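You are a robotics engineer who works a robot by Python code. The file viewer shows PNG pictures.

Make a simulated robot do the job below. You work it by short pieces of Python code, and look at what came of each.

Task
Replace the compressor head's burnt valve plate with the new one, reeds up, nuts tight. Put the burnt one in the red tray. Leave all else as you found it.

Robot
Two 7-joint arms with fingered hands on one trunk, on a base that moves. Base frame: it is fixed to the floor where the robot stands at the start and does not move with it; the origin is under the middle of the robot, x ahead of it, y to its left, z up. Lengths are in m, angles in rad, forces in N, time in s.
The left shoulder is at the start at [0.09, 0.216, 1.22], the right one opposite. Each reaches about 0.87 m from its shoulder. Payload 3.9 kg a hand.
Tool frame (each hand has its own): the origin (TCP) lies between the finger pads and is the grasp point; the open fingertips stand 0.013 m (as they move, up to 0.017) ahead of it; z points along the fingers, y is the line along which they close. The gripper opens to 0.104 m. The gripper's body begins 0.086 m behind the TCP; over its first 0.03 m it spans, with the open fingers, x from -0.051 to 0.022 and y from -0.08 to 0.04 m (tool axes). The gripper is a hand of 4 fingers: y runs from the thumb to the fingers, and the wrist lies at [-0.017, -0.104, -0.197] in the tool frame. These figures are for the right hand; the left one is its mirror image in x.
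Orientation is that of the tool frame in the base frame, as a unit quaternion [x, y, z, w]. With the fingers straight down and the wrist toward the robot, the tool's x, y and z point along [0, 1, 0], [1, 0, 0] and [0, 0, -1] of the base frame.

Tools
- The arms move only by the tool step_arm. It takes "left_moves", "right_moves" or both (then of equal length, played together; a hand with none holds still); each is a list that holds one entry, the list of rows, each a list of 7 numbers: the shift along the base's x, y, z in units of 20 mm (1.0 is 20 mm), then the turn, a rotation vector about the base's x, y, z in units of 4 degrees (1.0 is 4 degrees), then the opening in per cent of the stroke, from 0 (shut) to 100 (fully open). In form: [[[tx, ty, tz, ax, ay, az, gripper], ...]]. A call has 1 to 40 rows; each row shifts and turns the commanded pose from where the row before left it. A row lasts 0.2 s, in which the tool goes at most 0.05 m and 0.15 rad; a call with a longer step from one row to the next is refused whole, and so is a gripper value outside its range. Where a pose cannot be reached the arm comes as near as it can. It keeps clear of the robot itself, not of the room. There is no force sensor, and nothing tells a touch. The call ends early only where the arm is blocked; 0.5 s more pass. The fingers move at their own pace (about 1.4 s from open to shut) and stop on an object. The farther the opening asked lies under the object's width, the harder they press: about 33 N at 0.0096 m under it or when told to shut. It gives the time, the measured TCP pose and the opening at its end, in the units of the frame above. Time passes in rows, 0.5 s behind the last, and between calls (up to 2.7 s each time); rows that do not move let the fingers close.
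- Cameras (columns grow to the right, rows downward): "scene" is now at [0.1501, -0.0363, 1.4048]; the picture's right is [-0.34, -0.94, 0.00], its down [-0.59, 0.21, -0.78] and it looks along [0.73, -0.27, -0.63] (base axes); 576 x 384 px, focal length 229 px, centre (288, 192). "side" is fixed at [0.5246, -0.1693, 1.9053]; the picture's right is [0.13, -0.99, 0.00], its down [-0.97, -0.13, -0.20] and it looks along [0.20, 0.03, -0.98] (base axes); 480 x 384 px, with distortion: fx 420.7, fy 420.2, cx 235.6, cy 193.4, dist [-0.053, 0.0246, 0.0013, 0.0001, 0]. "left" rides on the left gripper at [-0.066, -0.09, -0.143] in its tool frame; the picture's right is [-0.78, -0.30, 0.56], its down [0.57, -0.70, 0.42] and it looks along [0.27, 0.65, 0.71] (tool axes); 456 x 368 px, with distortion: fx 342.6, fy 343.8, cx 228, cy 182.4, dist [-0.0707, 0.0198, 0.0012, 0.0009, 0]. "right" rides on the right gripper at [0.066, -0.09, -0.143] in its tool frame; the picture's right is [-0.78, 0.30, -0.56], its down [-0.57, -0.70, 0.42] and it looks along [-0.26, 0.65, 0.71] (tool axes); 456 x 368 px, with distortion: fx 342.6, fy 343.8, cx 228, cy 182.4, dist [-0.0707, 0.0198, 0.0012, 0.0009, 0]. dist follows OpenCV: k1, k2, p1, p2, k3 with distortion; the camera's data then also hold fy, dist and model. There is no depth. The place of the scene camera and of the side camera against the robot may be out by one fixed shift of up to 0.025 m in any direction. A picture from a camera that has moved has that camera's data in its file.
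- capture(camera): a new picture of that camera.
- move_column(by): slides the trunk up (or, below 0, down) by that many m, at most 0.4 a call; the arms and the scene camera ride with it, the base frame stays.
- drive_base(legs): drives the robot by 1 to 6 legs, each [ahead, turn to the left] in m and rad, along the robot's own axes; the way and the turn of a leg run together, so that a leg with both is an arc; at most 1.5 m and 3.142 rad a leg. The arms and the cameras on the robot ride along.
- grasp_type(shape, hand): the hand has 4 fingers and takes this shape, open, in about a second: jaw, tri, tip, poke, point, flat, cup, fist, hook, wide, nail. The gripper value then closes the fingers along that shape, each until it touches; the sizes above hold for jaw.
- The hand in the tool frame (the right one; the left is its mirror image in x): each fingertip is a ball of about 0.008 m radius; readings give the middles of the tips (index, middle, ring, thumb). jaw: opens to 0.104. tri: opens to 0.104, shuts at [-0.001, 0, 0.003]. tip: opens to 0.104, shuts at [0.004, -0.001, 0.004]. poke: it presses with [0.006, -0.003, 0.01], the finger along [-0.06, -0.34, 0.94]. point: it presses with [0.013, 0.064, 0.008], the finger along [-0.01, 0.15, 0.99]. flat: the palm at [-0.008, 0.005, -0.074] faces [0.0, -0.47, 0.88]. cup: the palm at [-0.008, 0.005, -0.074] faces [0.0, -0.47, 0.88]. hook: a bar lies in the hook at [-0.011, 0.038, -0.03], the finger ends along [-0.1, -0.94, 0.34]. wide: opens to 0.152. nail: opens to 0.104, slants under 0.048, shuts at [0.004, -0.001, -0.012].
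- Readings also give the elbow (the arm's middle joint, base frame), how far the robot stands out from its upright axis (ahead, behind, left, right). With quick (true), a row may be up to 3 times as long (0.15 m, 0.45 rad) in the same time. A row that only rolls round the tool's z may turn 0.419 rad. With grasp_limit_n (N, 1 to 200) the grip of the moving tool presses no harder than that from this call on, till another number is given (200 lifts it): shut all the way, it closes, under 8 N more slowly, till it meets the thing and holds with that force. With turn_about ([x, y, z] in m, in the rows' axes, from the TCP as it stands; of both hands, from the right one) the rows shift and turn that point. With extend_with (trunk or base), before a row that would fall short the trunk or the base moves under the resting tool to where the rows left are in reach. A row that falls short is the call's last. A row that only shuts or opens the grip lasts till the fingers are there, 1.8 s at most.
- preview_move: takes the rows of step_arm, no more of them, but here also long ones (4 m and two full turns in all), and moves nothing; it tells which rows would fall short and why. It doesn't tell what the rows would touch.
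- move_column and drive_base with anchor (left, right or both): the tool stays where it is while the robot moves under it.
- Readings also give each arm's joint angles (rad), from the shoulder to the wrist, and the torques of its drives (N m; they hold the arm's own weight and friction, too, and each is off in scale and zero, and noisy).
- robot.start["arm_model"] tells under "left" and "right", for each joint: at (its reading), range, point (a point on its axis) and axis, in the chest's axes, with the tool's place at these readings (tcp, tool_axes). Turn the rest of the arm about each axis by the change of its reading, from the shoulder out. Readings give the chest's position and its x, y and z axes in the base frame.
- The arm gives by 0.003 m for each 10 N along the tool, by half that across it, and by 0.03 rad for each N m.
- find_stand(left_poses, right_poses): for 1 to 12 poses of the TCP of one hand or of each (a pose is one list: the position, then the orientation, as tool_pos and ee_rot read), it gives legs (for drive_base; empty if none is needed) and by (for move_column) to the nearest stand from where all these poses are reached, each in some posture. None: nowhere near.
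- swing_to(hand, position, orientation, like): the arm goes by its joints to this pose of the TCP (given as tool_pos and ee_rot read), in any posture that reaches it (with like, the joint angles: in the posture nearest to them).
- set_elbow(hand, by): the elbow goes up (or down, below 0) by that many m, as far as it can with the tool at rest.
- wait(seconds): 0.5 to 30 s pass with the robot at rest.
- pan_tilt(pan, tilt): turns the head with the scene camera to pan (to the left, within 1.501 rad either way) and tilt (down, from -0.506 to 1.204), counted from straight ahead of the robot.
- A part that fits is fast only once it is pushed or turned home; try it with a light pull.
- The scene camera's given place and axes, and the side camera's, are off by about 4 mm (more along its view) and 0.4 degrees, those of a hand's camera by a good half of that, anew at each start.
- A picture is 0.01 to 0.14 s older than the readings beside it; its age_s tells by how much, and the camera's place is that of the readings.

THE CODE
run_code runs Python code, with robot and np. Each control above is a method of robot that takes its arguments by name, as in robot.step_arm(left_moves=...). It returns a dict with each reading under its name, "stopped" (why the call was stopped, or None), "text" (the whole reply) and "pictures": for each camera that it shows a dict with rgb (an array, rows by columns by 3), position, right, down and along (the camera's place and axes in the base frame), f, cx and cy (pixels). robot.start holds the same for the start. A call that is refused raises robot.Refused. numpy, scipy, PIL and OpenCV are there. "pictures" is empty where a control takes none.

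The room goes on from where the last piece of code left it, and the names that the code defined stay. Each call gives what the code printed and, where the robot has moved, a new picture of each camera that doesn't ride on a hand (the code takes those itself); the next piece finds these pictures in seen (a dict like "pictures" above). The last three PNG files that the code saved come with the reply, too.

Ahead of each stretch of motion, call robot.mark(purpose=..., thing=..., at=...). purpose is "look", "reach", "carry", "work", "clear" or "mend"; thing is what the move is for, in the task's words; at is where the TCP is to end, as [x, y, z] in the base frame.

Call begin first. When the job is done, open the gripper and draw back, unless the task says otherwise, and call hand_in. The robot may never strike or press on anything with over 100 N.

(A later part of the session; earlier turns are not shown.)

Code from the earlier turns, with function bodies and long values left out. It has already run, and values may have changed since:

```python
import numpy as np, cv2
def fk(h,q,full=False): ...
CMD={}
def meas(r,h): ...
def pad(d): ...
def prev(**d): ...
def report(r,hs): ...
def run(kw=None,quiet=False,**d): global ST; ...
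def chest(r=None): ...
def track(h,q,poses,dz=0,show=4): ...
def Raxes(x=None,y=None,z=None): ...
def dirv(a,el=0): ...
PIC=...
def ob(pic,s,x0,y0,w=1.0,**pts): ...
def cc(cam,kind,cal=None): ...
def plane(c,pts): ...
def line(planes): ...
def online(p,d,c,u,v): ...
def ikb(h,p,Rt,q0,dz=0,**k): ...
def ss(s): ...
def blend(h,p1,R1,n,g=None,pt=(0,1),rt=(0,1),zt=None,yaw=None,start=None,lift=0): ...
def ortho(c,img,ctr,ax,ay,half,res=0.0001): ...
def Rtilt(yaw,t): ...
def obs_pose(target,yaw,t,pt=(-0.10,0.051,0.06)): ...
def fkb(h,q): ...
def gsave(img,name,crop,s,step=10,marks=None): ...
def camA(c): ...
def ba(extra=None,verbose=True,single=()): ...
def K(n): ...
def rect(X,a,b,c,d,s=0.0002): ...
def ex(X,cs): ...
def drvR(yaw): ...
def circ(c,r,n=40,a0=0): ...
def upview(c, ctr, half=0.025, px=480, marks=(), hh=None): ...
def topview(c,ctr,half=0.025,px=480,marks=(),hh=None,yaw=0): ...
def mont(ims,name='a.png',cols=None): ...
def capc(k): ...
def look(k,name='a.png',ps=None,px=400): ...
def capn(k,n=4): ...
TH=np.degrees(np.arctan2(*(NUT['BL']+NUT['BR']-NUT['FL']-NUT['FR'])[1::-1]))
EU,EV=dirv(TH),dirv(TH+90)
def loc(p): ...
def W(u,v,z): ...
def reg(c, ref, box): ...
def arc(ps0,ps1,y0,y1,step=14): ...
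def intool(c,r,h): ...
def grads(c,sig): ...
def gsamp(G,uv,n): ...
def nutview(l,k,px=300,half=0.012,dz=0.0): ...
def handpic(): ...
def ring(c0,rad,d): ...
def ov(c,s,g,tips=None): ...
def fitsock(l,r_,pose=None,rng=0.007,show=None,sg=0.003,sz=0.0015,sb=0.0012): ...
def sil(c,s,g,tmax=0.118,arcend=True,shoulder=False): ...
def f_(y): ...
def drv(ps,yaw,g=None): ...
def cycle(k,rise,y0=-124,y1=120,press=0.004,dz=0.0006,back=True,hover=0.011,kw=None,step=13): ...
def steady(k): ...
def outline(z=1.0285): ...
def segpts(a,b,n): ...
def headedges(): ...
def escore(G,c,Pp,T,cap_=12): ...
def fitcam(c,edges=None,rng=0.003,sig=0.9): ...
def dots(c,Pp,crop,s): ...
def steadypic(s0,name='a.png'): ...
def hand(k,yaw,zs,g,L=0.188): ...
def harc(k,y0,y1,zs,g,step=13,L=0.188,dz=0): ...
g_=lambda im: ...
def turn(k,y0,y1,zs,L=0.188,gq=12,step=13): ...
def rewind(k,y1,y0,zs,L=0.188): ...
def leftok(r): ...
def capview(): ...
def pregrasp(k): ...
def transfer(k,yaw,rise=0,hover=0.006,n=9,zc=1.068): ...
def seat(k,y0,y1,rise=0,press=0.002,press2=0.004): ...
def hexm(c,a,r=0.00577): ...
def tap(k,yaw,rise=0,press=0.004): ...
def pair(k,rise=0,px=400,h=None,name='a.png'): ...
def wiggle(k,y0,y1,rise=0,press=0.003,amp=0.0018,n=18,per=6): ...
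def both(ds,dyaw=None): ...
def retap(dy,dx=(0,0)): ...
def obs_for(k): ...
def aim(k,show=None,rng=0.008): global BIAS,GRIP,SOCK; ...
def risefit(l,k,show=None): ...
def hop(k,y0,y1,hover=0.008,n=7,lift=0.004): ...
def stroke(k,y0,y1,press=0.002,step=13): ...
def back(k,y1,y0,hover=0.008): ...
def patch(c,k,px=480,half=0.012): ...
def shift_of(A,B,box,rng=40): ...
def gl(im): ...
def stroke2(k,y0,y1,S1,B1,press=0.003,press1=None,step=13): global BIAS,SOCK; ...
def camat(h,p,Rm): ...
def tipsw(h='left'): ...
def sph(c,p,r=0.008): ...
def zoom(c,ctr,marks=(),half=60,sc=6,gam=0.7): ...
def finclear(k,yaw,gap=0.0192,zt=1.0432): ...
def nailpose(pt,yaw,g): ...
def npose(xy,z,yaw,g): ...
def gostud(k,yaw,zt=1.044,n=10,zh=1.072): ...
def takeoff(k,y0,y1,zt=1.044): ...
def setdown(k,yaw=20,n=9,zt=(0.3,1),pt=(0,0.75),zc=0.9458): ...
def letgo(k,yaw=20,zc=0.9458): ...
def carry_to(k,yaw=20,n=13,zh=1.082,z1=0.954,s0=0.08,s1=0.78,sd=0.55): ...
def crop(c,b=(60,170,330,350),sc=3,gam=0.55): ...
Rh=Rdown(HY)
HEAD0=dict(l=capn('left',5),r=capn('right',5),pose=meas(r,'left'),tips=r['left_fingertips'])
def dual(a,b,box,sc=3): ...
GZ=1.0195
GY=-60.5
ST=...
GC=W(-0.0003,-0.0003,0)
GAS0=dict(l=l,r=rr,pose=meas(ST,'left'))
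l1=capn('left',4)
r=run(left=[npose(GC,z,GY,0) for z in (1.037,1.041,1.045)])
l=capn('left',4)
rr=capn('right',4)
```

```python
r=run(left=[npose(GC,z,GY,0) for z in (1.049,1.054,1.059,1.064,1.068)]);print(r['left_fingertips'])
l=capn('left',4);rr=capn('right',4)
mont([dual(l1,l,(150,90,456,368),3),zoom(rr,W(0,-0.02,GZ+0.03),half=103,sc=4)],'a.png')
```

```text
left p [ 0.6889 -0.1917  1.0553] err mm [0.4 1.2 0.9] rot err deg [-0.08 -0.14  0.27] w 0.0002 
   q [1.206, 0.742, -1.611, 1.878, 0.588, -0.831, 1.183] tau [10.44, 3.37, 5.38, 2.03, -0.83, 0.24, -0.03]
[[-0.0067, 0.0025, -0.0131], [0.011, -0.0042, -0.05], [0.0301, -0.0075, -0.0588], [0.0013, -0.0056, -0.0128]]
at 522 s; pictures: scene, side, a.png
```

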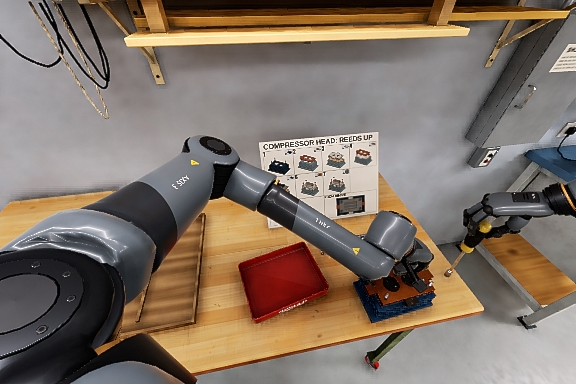

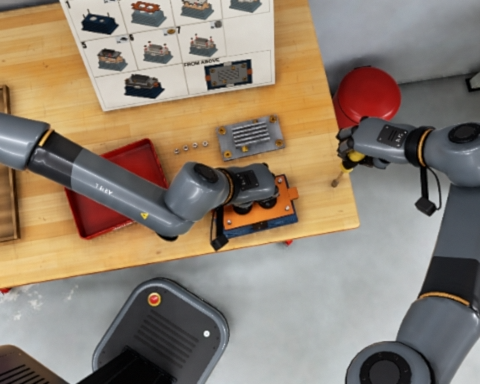

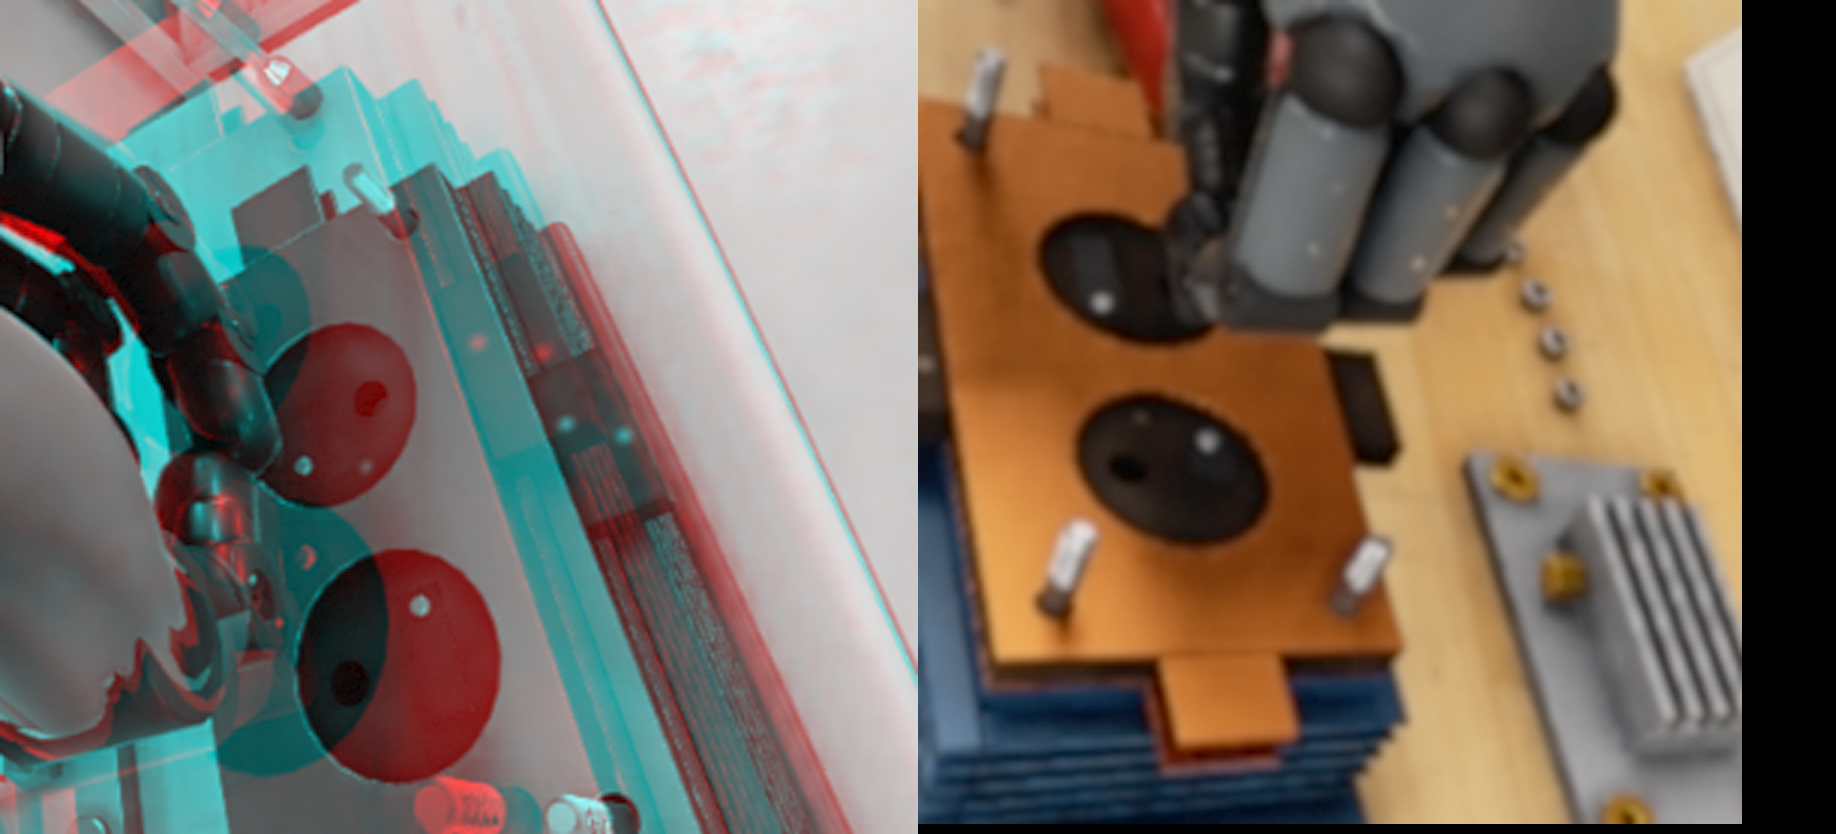

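```python
def jac(h,q):
    c,Rc=chest();p,Rm,ps,ax=fk(h,q,True);p=c+Rc@p;ps=c+ps@Rc.T;ax=ax@Rc.T
    return np.vstack([np.cross(ax,p-ps).T,ax.T])
def wrench(h,q,dt,lam=(8,8,8,0.15,0.15,0.15)):
    J=jac(h,np.array(q));sg=np.array([.35,.35,.25,.25,.08,.08,.03])
    A=np.vstack([J.T/sg[:,None],np.diag(1/np.array(lam))]);b=np.r_[np.array(dt)/sg,np.zeros(6)]
    w=np.linalg.lstsq(A,b,rcond=None)[0];sd_=np.sqrt(np.diag(np.linalg.inv(A.T@A)))
    return np.round([w[:3]@EU,w[:3]@EV,w[2],w[3:]@EU,w[3:]@EV,w[5]],2),np.round(sd_,2)
print('head',wrench('left',[1.148,0.314,-1.389,1.641,0.688,-1.899,2.285],np.array([12.32,2.4,5.84,3.53,-1.56,-0.65,0.01])-[10.34,2.46,4.9,3.51,-1.04,-0.26,-0.04]))
fr=np.array([10.62,3.3,5.35,2.18,-0.8,0.255,-0.03])
for t in ([11.67,5.03,6.22,1.84,-1.05,0.11,-0.13],[11.47,5.3,6.05,2.02,-1.05,-0.14,-0.17]):
    print('gasket',wrench('left',[1.145,0.70,-1.62,1.81,0.52,-0.80,1.19],np.array(t)-fr))
print(ST['right_fingertips'],ST['right_width'])
```

```text
head (array([ 0.17,  0.18,  3.83,  0.05, -0.07,  0.06]), array([0.52, 0.7 , 0.58, 0.12, 0.11, 0.07]))
gasket (array([ 1.94,  1.66,  3.07, -0.05,  0.1 , -0.12]), array([0.53, 1.  , 0.86, 0.13, 0.1 , 0.07]))
gasket (array([ 2.04,  3.49,  4.04, -0.06,  0.02, -0.08]), array([0.53, 1.  , 0.86, 0.13, 0.1 , 0.07]))
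[[0.0085, 0.0161, 0.0046], [-0.0117, 0.0185, 0.0054], [-0.0302, -0.0038, -0.0646], [-0.0012, -0.0156, 0.0021]] 0.0142
at 522 s; pictures: none, as the robot has not moved
```

```python
rr=capn('right',6);s=capn('scene',6);sd=capn('side',6)
mont([dual(HEAD0['r'],rr,(60,170,330,350),3),zoom(s,np.array([0.775,-0.362,1.10]),half=30,sc=9,gam=0.55),zoom(sd,np.array([0.775,-0.362,1.08]),half=30,sc=9,gam=0.55)],'e.png')
```

```text
at 522 s; pictures: none, as the robot has not moved
```

```python
mont([dual(HEAD0['r'],rr,(60,170,330,350),3),zoom(s,np.array([0.775,-0.362,1.10]),half=30,sc=9,gam=0.55),zoom(sd,np.array([0.775,-0.362,1.08]),half=30,sc=9,gam=0.55)],'e.png',2)
```

```text
at 522 s; pictures: e.png
```

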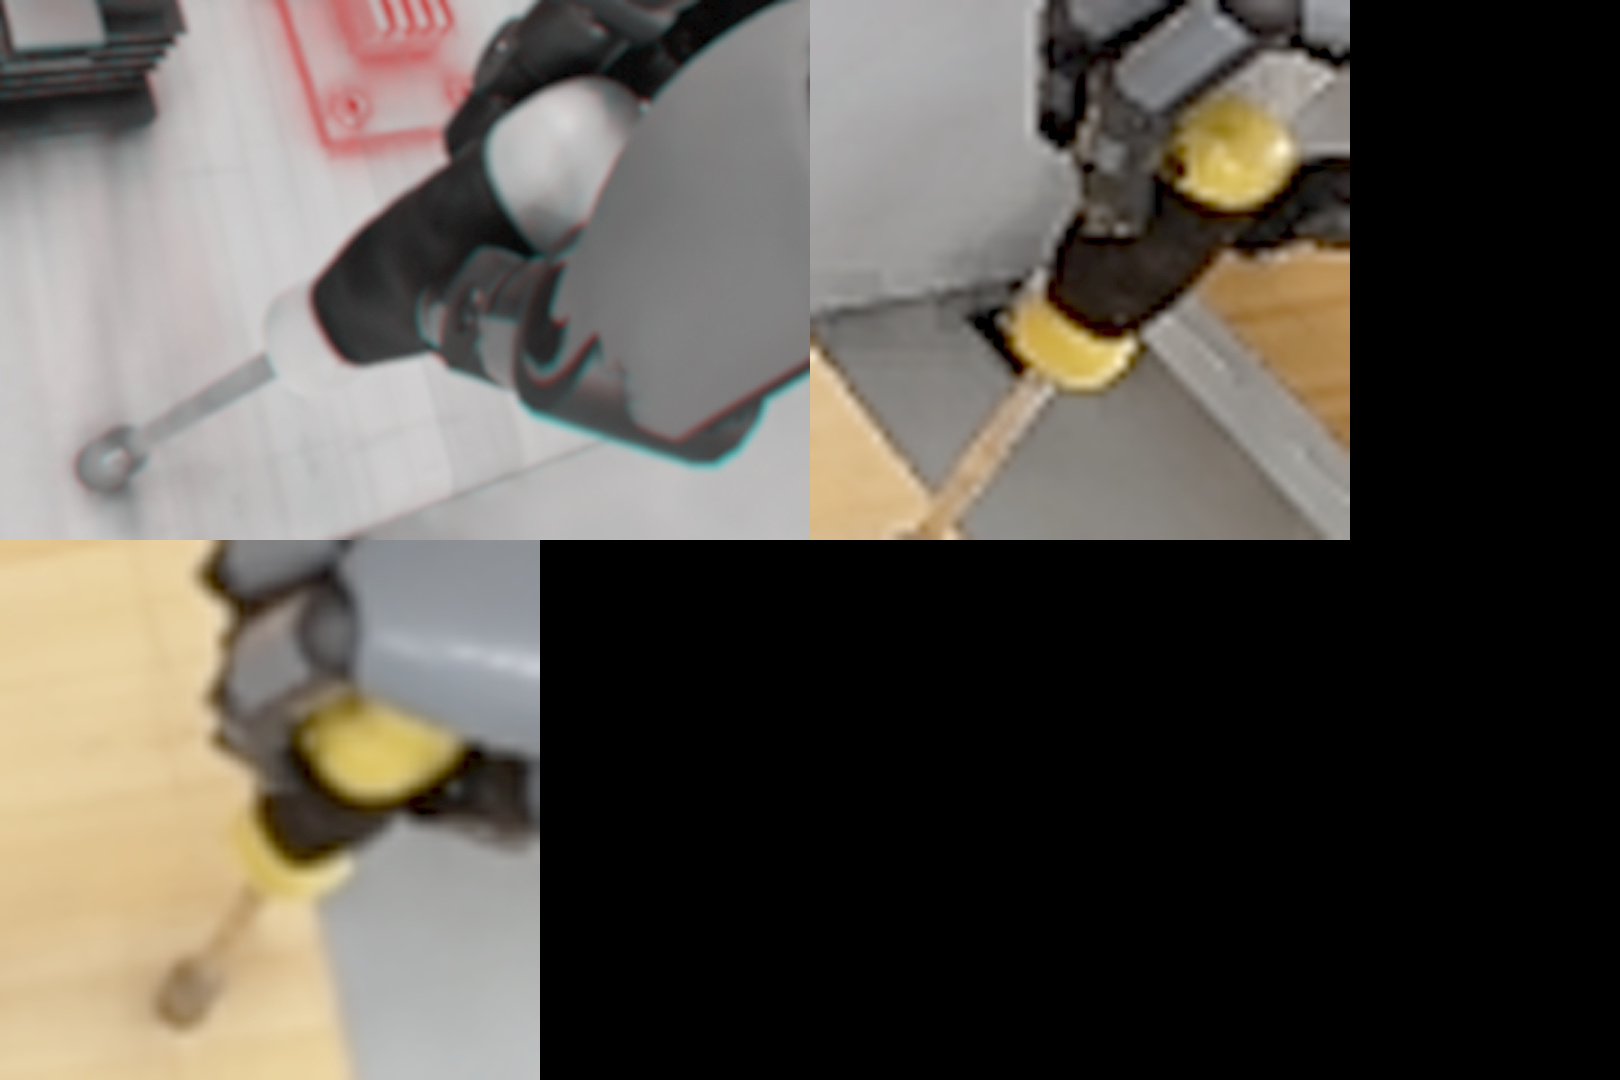

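```python
RTC=np.array([[0.815,0.068,0.965],[0.669,-0.015,0.965],[0.562,0.176,0.965],[0.711,0.258,0.965]]);rc_=RTC.mean(0)
gr=lambda z:[np.array([np.r_[rc_[:2],z]+a*dirv(29.5)+b*dirv(119.5) for a,b in ((-.07,-.095),(.07,-.095),(.07,.095),(-.07,.095),(-.07,-.095))])]
S7=cc(PIC['S'],'side') if False else PIC['S']
ims=[]
for c in (s,PIC['S7']):
    for z in (0.941,0.965):
        ims.append(g_(topview(c,np.r_[rc_[:2],z],half=0.14,px=700,hh=0.11,marks=gr(z),yaw=29.5)))
mont(ims,'a.png',2);print(rc_)
```

```text
Traceback (most recent call last):
  File "code177", line 7, in <module>
    ims.append(g_(topview(c,np.r_[rc_[:2],z],half=0.14,px=700,hh=0.11,marks=gr(z),yaw=29.5)))
                  ~~~~~~~^^^^^^^^^^^^^^^^^^^^^^^^^^^^^^^^^^^^^^^^^^^^^^^^^^^^^^^^^^^^^^^^^^
  File "code34", line 24, in topview
    uv=proj(c,Pw).reshape(py,px,2).astype(np.float32)-0.5
       ~~~~^^^^^^
  File "code3", line 14, in proj
    p=np.atleast_2d(np.array(p,float))-cam['position']
                                       ~~~^^^^^^^^^^^^
TypeError: tuple indices must be integers or slices, not str
at 522 s; pictures: none, as the robot has not moved
```

```python
def pic(n):
    x=PIC[n];c=[a for a in x if isinstance(a,dict)][0];k_=[a for a in x if isinstance(a,str)][0];return cc(c,k_)
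print([ (n,[type(a).__name__ for a in PIC[n]]) for n in ('S','S7')])
ims=[]
for c in (s,pic('S')):
    for z in (0.941,0.965):
        ims.append(g_(topview(c,np.r_[rc_[:2],z],half=0.14,px=700,hh=0.11,marks=gr(z),yaw=29.5)))
mont(ims,'a.png',2);print(rc_)
```

```text
[('S', ['dict', 'str']), ('S7', ['dict', 'str'])]
[0.6893 0.1217 0.965 ]
at 522 s; pictures: a.png
```

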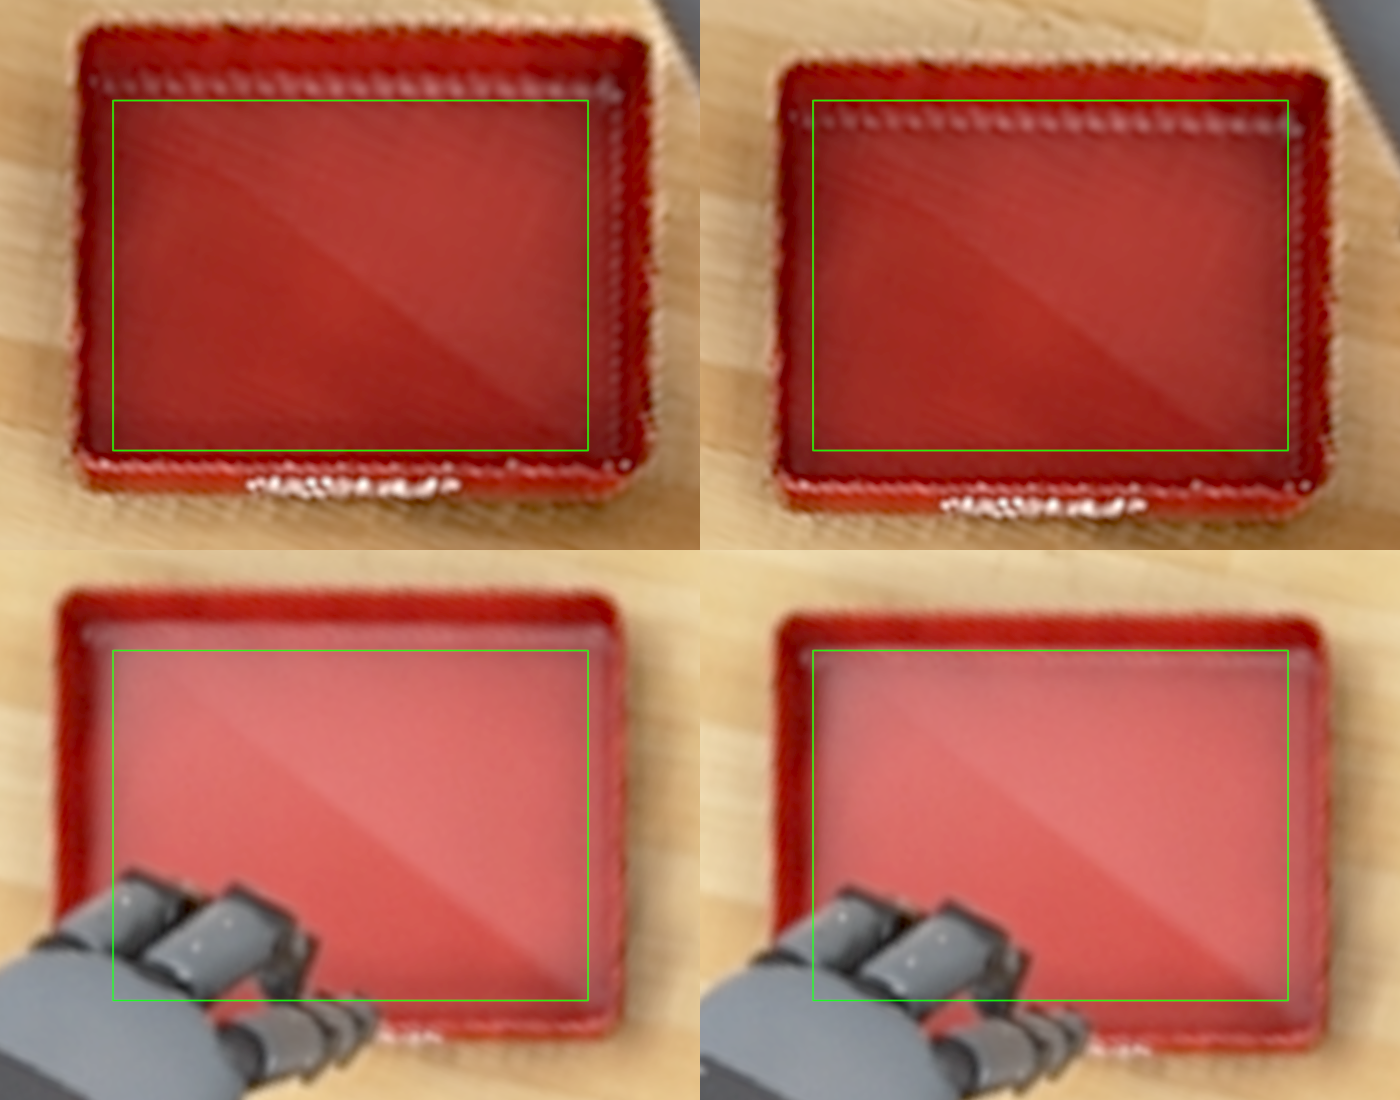

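```python
ph=W(0.0,0.001,1.062)
pl=blend('left',ph,Rh,13,g=100)
r=prev(left=pl)
if 'every row' in r['text']:
    robot.mark(purpose='reach',thing='burnt valve plate',at=[float(x) for x in W(0,0.001,1.014)])
    pl=[(a,b,min(100,12*(i+1))) for i,(a,b,c) in enumerate(pl)]
    for i in range(len(pl)): pl[i]=(pl[i][0]+[0,0,0.012*np.sin(np.pi*(i+1)/len(pl))],pl[i][1],pl[i][2])
    r=run(dict(grasp_limit_n=200),left=pl)
    r=robot.grasp_type(shape='wide',hand='left');ST=r;CMD['left'][2]=100
    print(r['left_fingertips'],r['left_width'])
    l=capn('left',5);rr=capn('right',5)
    PZ=1.0175
    def plateo(z=PZ): return np.array([W(u,v,z) for u,v in ((-.042,-.074),(.042,-.074),(.042,-.0155),(.058,-.0155),(.058,.0155),(.042,.0155),(.042,.074),(-.042,.074),(-.042,.0155),(-.058,.0155),(-.058,-.0155),(-.042,-.0155),(-.042,-.074))])
    mk=[plateo()]
    mont([zoom(l,W(0,-0.02,GZ),mk,half=150,sc=3),topview(l,W(0,0,PZ),half=0.11,px=880,hh=0.08,marks=mk,yaw=TH)],'a.png')
```

```text
every row is in reach
left fingertips at the last pose, as now bent (base frame): [[0.689, -0.197, 1.075], [0.677, -0.182, 1.113], [0.667, -0.166, 1.121], [0.678, -0.192, 1.076]]
left p [ 0.6841 -0.1905  1.0622] err mm [-0.3  1.1  0.2] rot err deg [0.16 0.03 0.19] w 0.0904 
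   q [1.108, 0.283, -1.398, 1.585, 0.637, -1.876, 2.272] tau [10.31, 1.64, 4.86, 3.26, -0.97, -0.4, -0.01]
[[-0.0151, 0.0813, -0.0142], [0.0107, 0.0806, -0.0125], [0.0372, 0.0778, -0.0143], [0.0004, -0.0827, -0.0129]] 0.1448
at 526 s; pictures: scene, side, a.png
```

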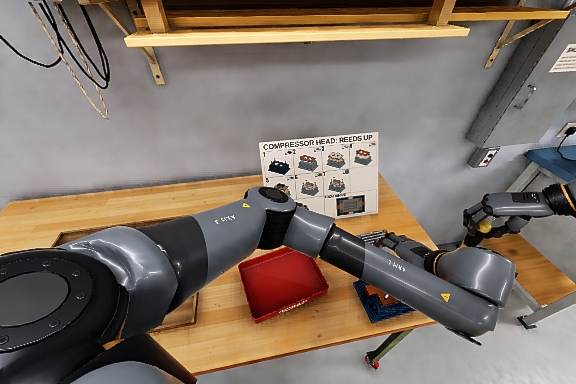

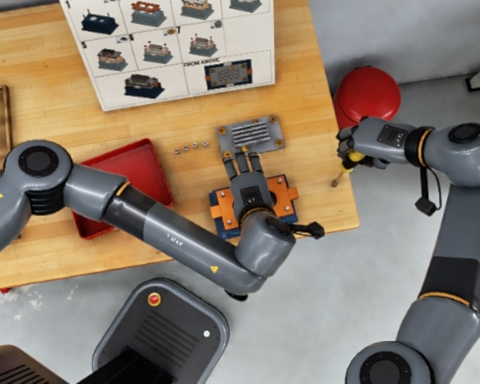

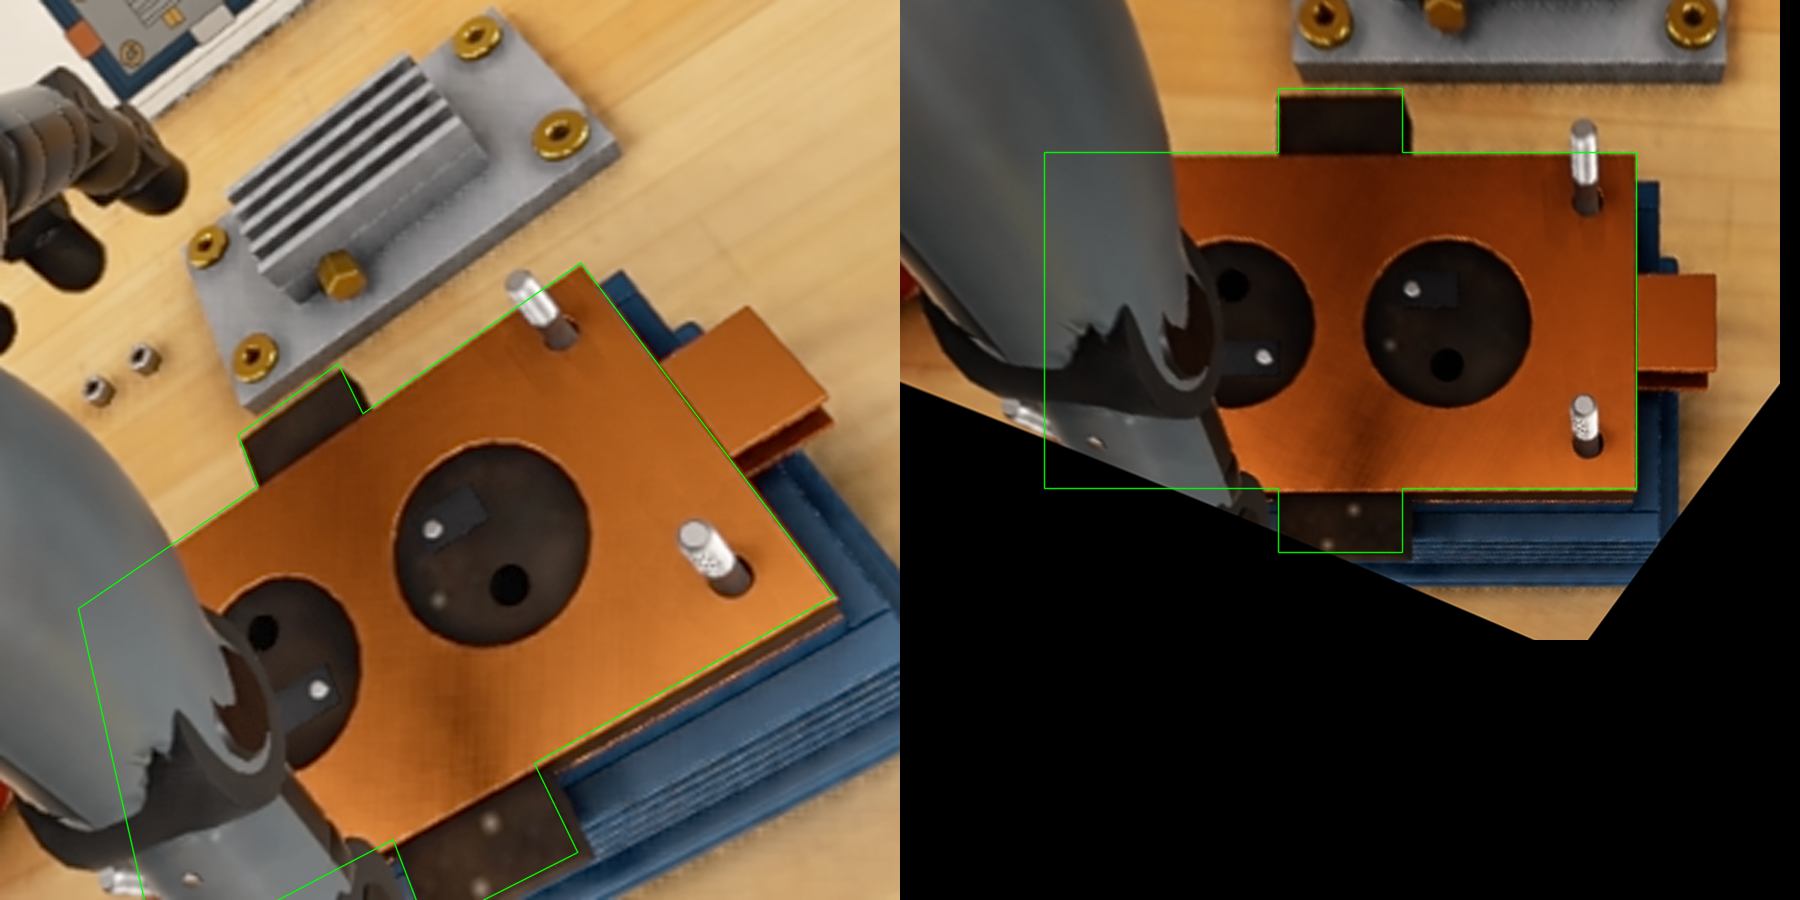

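```python
PG=W(0.0,0.0015,1.0)
def at(p,z): return np.r_[p[:2],z]
pl=[(at(PG,z),Rh,84) for z in (1.056,1.046,1.034,1.023,1.015,1.011)]
r=run(left=pl);print(r['left_fingertips'],r['left_width']);T=tipsw();print(np.round([loc(t) for t in T],4))
l=capn('left',4);rr=capn('right',4)
mont([zoom(l,W(0.02,0,GZ),half=150,sc=3),zoom(rr,W(0,0,GZ),half=112,sc=4)],'a.png')
```

```text
left p [ 0.6844 -0.1912  1.0116] err mm [ 0.2 -0.   0.6] rot err deg [ 0.    0.   -0.23] w 0.1285 
   q [1.054, 0.237, -1.464, 1.475, 0.583, -1.778, 2.283] tau [10.17, 1.7, 4.23, 3.91, -1.08, -0.43, -0.02]
[[-0.0135, 0.0707, -0.0035], [0.0109, 0.0721, -0.0032], [0.036, 0.0709, -0.0061], [0.0, -0.0721, -0.004]] 0.1285
[[ 0.0708 -0.0124  1.0151]
 [ 0.0723  0.012   1.0148]
 [ 0.0712  0.0371  1.0177]
 [-0.072   0.0017  1.0156]]
at 528 s; pictures: scene, side, a.png
```

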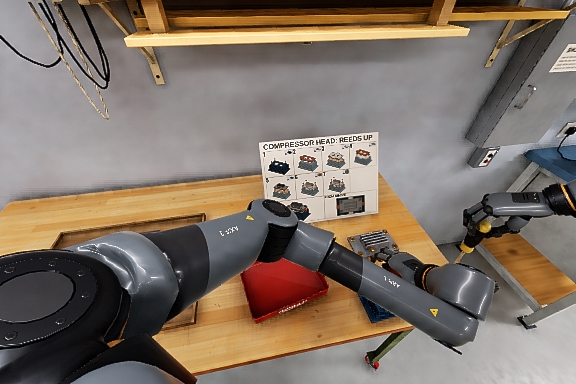

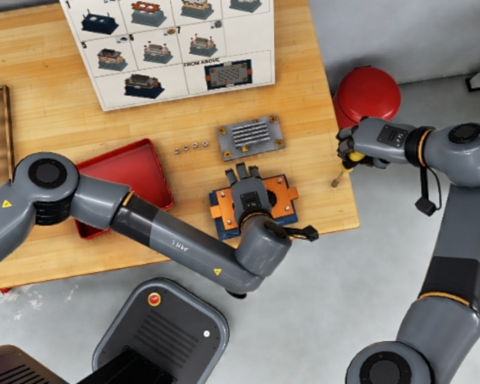

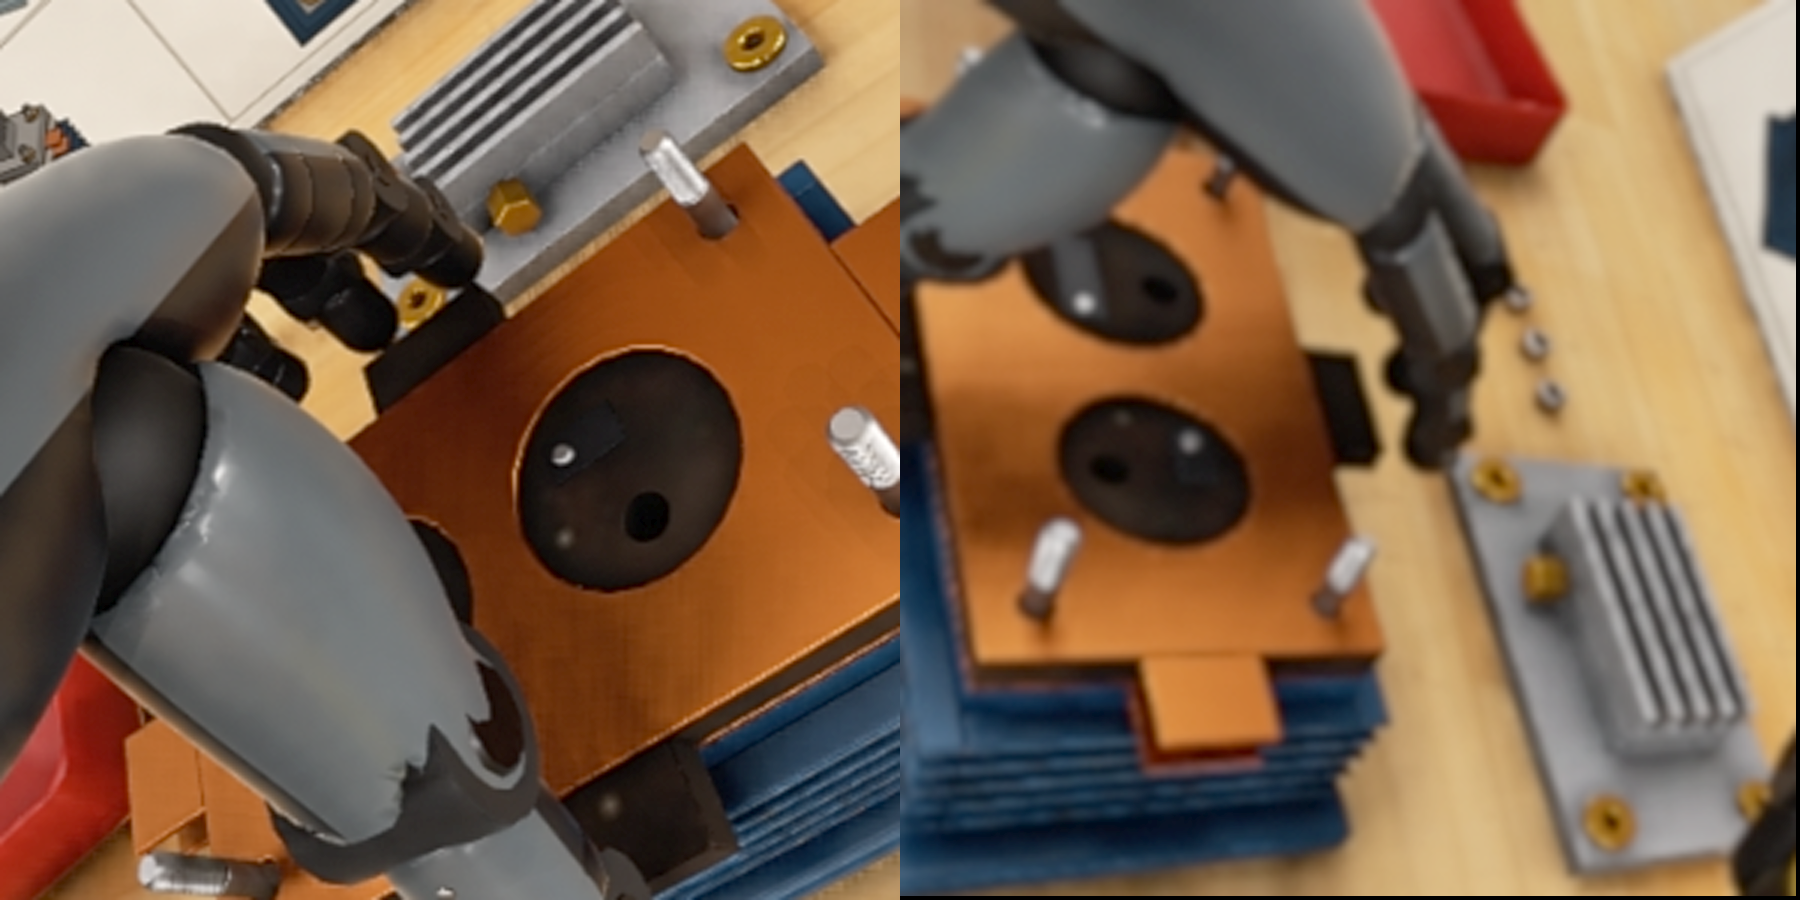

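```python
r=run(left=[(at(PG,1.0125),Rh,84),(at(PG,1.0125),Rh,66)]);print(r['left_fingertips'],r['left_width']);T=tipsw();print(np.round([loc(t) for t in T],4))
PL0=dict(l=capn('left',5),r=capn('right',5),pose=meas(r,'left'),tips=r['left_fingertips'],tau=r['left_joint torques'])
robot.mark(purpose='carry',thing='burnt valve plate',at=[float(x) for x in at(PG,1.06)])
r=run(left=[(at(PG,z),Rh,66) for z in (1.0145,1.018,1.022)]);print(r['left_fingertips'],r['left_width'])
print(wrench('left',r['left_joint angles'],np.array(r['left_joint torques'])-[10.17,1.7,4.23,3.91,-1.08,-0.43,-0.02]))
l=capn('left',4);rr=capn('right',4)
mont([dual(PL0['l'],l,(100,60,456,368),3),zoom(rr,W(0,0,GZ),half=112,sc=4)],'a.png')
```

```text
left p [ 0.6826 -0.1918  1.0144] err mm [-1.6 -0.6  1.9] rot err deg [ 0.12 -0.22  0.09] w 0.1088 
   q [1.056, 0.239, -1.459, 1.482, 0.583, -1.787, 2.286] tau [9.13, 2.04, 3.26, 2.74, -0.72, -0.41, -0.17]
[[-0.0123, 0.0648, -0.0004], [0.011, 0.0641, 0.0016], [0.034, 0.055, -0.0007], [0.0018, -0.0632, 0.0002]] 0.1088
[[ 0.0631 -0.0107  1.0151]
 [ 0.0623  0.0126  1.0131]
 [ 0.0532  0.0356  1.0154]
 [-0.065   0.0032  1.0139]]
left p [ 0.6873 -0.1907  1.0279] err mm [3.1 0.5 5.9] rot err deg [-0.2  -0.7  -0.07] w 0.0884 
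   q [1.077, 0.255, -1.456, 1.508, 0.597, -1.803, 2.29] tau [7.05, 0.51, 2.2, 4.18, 0.7, 0.34, -0.23]
[[-0.0107, 0.051, 0.0059], [0.0114, 0.0569, 0.0042], [0.0342, 0.0546, -0.0001], [0.0001, -0.0537, 0.0013]] 0.0884
(array([-2.49,  0.62, -7.06,  0.15,  0.26,  0.01]), array([0.51, 0.7 , 0.6 , 0.12, 0.1 , 0.07]))
at 530 s; pictures: scene, side
```

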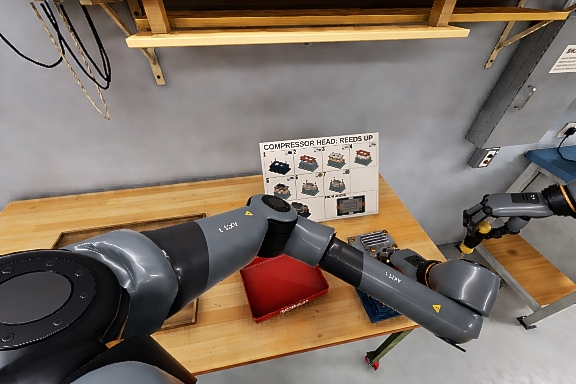

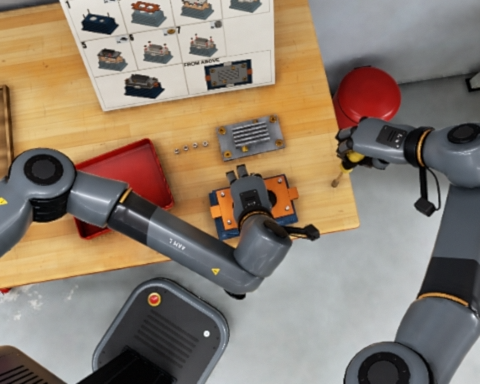

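```python
T=tipsw();print(np.round([loc(t) for t in T],4))
mont([zoom(PL0['l'],W(0.02,0,GZ),half=140,sc=3,gam=0.5),zoom(l,W(0.02,0,GZ),half=140,sc=3,gam=0.5)],'a.png')
mont([zoom(PL0['r'],W(0,0,GZ),half=105,sc=4,gam=0.5),zoom(rr,W(0,0,GZ),half=105,sc=4,gam=0.5)],'b.png')
```

```text
[[ 0.0541 -0.01    1.0226]
 [ 0.06    0.0122  1.0242]
 [ 0.0577  0.035   1.0283]
 [-0.0507  0.001   1.0261]]
at 530 s; pictures: a.png, b.png
```

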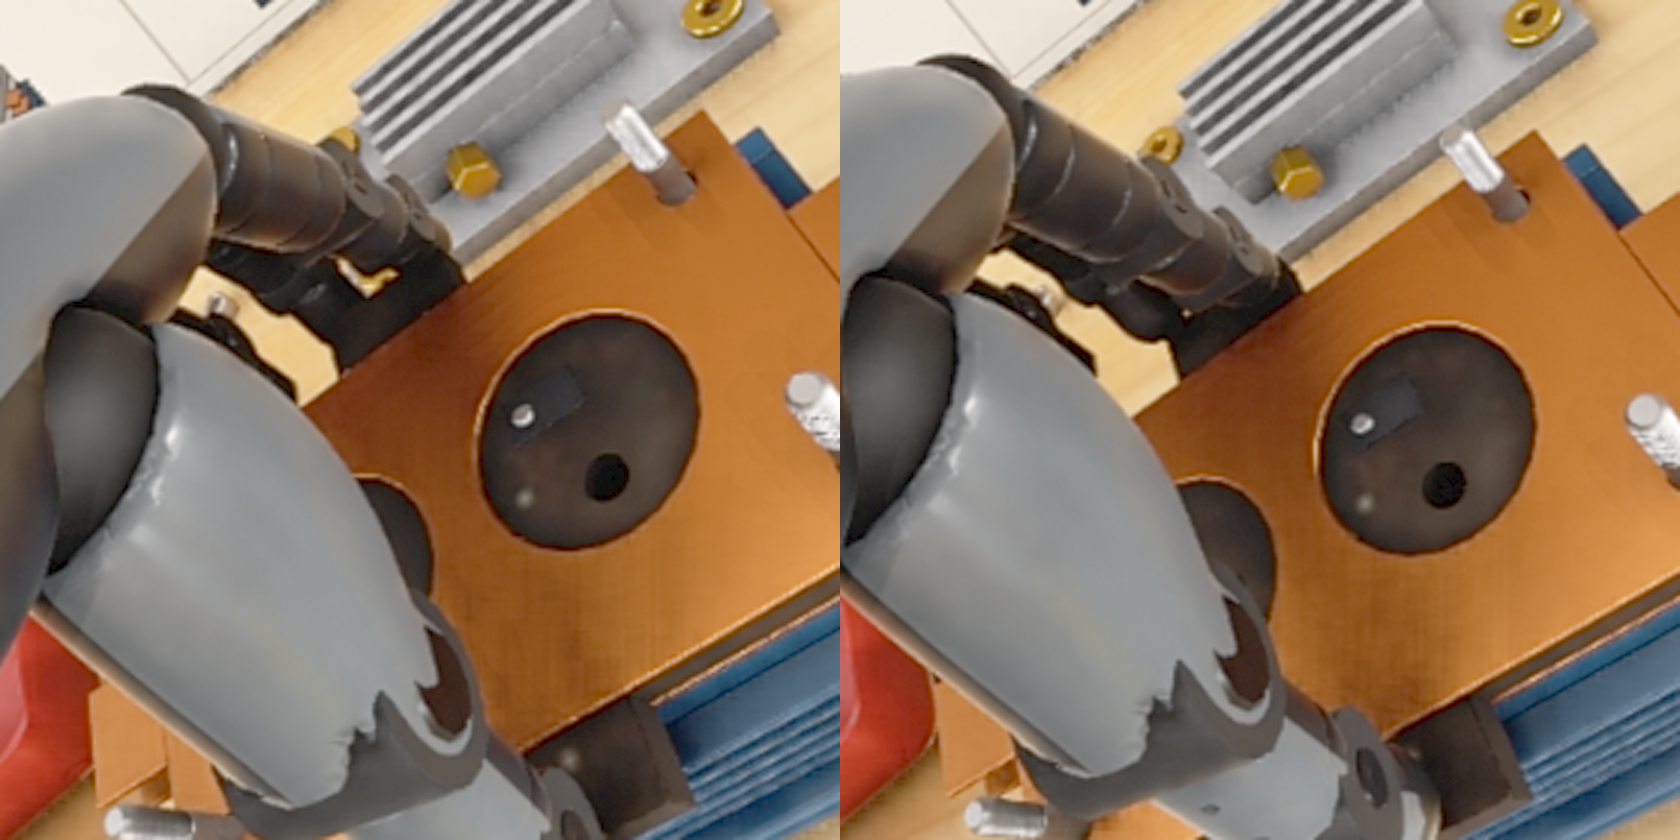

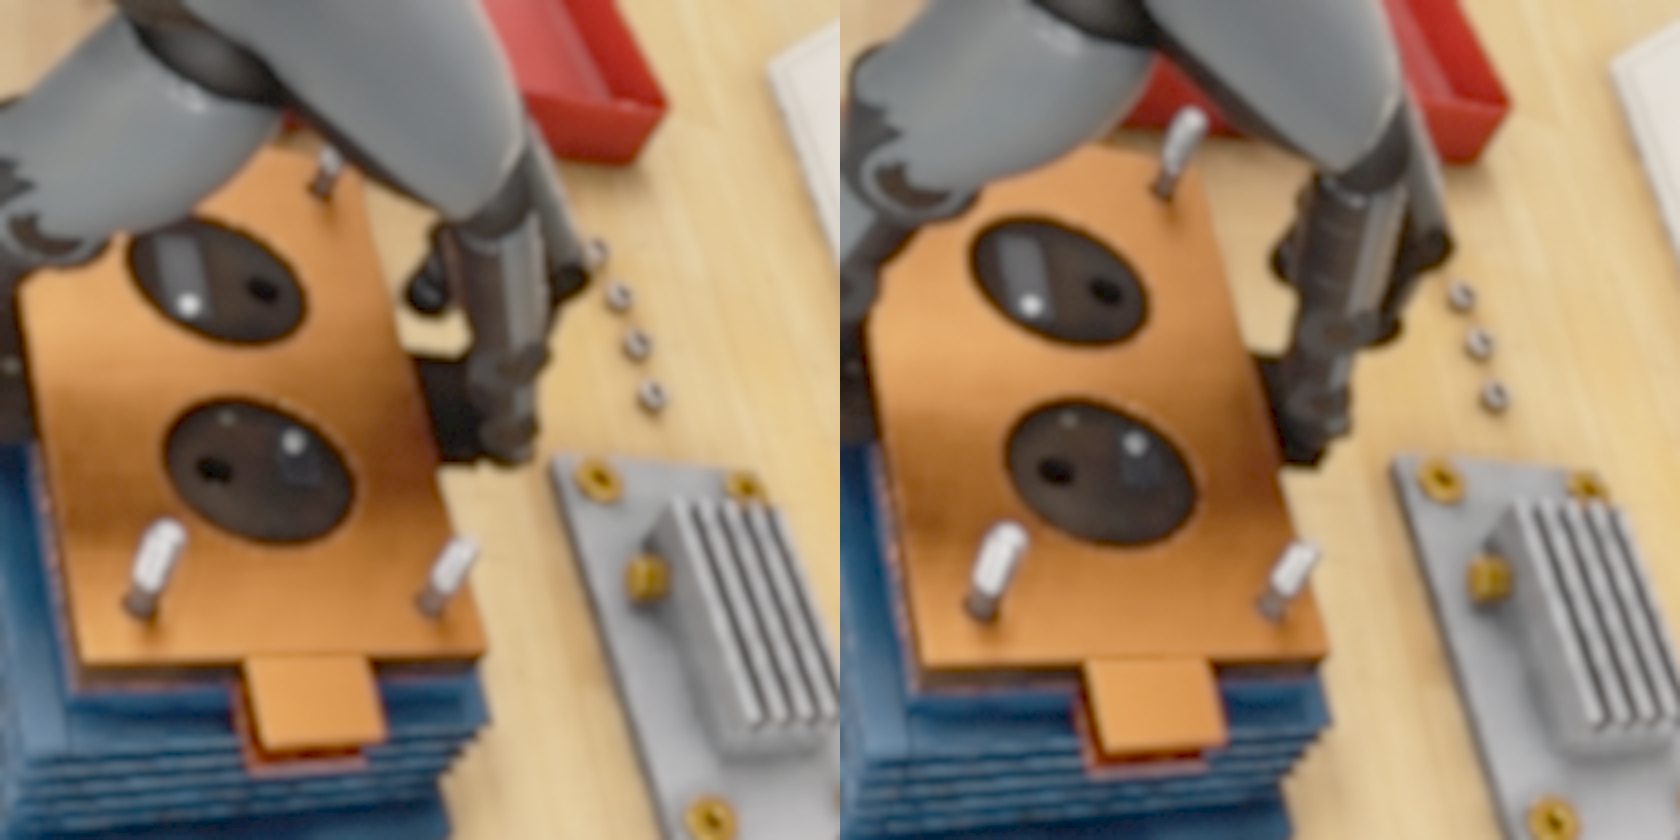

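```python
robot.mark(purpose='mend',thing='burnt valve plate',at=[float(x) for x in at(PG,1.0055)])
r=run(left=[(at(PG,1.024),Rh,66),(at(PG,1.024),Rh,84)]+[(at(PG,z),Rh,84) for z in (1.018,1.011,1.0055)],quiet=True);print(r['left_fingertips'],r['left_width']);T=tipsw();print(np.round([loc(t) for t in T],4))
TAU0=np.array(r['left_joint torques'])
r=run(left=[(at(PG,1.0055),Rh,63)]*3);print(r['left_fingertips'],r['left_width']);T=tipsw();print(np.round([loc(t) for t in T],4))
print(wrench('left',r['left_joint angles'],np.array(r['left_joint torques'])-TAU0))
PL0=dict(l=capn('left',5),r=capn('right',5),pose=meas(r,'left'),tips=r['left_fingertips'],tau=r['left_joint torques'])
mont([zoom(PL0['l'],W(0.02,0,GZ),half=140,sc=3,gam=0.5),zoom(PL0['r'],W(0,0,GZ),half=105,sc=4,gam=0.5)],'a.png')
```

```text
[[-0.014, 0.0711, -0.004], [0.0109, 0.0716, -0.0031], [0.0358, 0.0709, -0.0072], [0.0003, -0.0707, -0.0037]] 0.1263
[[ 0.0713 -0.0121  1.0097]
 [ 0.0718  0.0128  1.0088]
 [ 0.0712  0.0377  1.013 ]
 [-0.0705  0.0026  1.0092]]
left p [ 0.6849 -0.1902  1.0081] err mm [0.7 1.  2.6] rot err deg [ 0.03 -0.16 -0.16] w 0.1137 
   q [1.054, 0.236, -1.478, 1.466, 0.583, -1.768, 2.292] tau [9.56, 1.4, 3.74, 2.99, -0.68, -0.4, -0.08]
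[[-0.0132, 0.066, -0.0009], [0.0112, 0.0643, 0.0013], [0.0352, 0.0583, 0.0001], [-0.0004, -0.0658, -0.0021]] 0.1137
[[ 0.0669 -0.0112  1.0092]
 [ 0.0653  0.0132  1.007 ]
 [ 0.0594  0.0372  1.0081]
 [-0.0648  0.002   1.01  ]]
(array([-0.35,  0.62, -1.25,  0.07, -0.01,  0.09]), array([0.51, 0.7 , 0.62, 0.12, 0.1 , 0.07]))
at 533 s; pictures: scene, side, a.png
```

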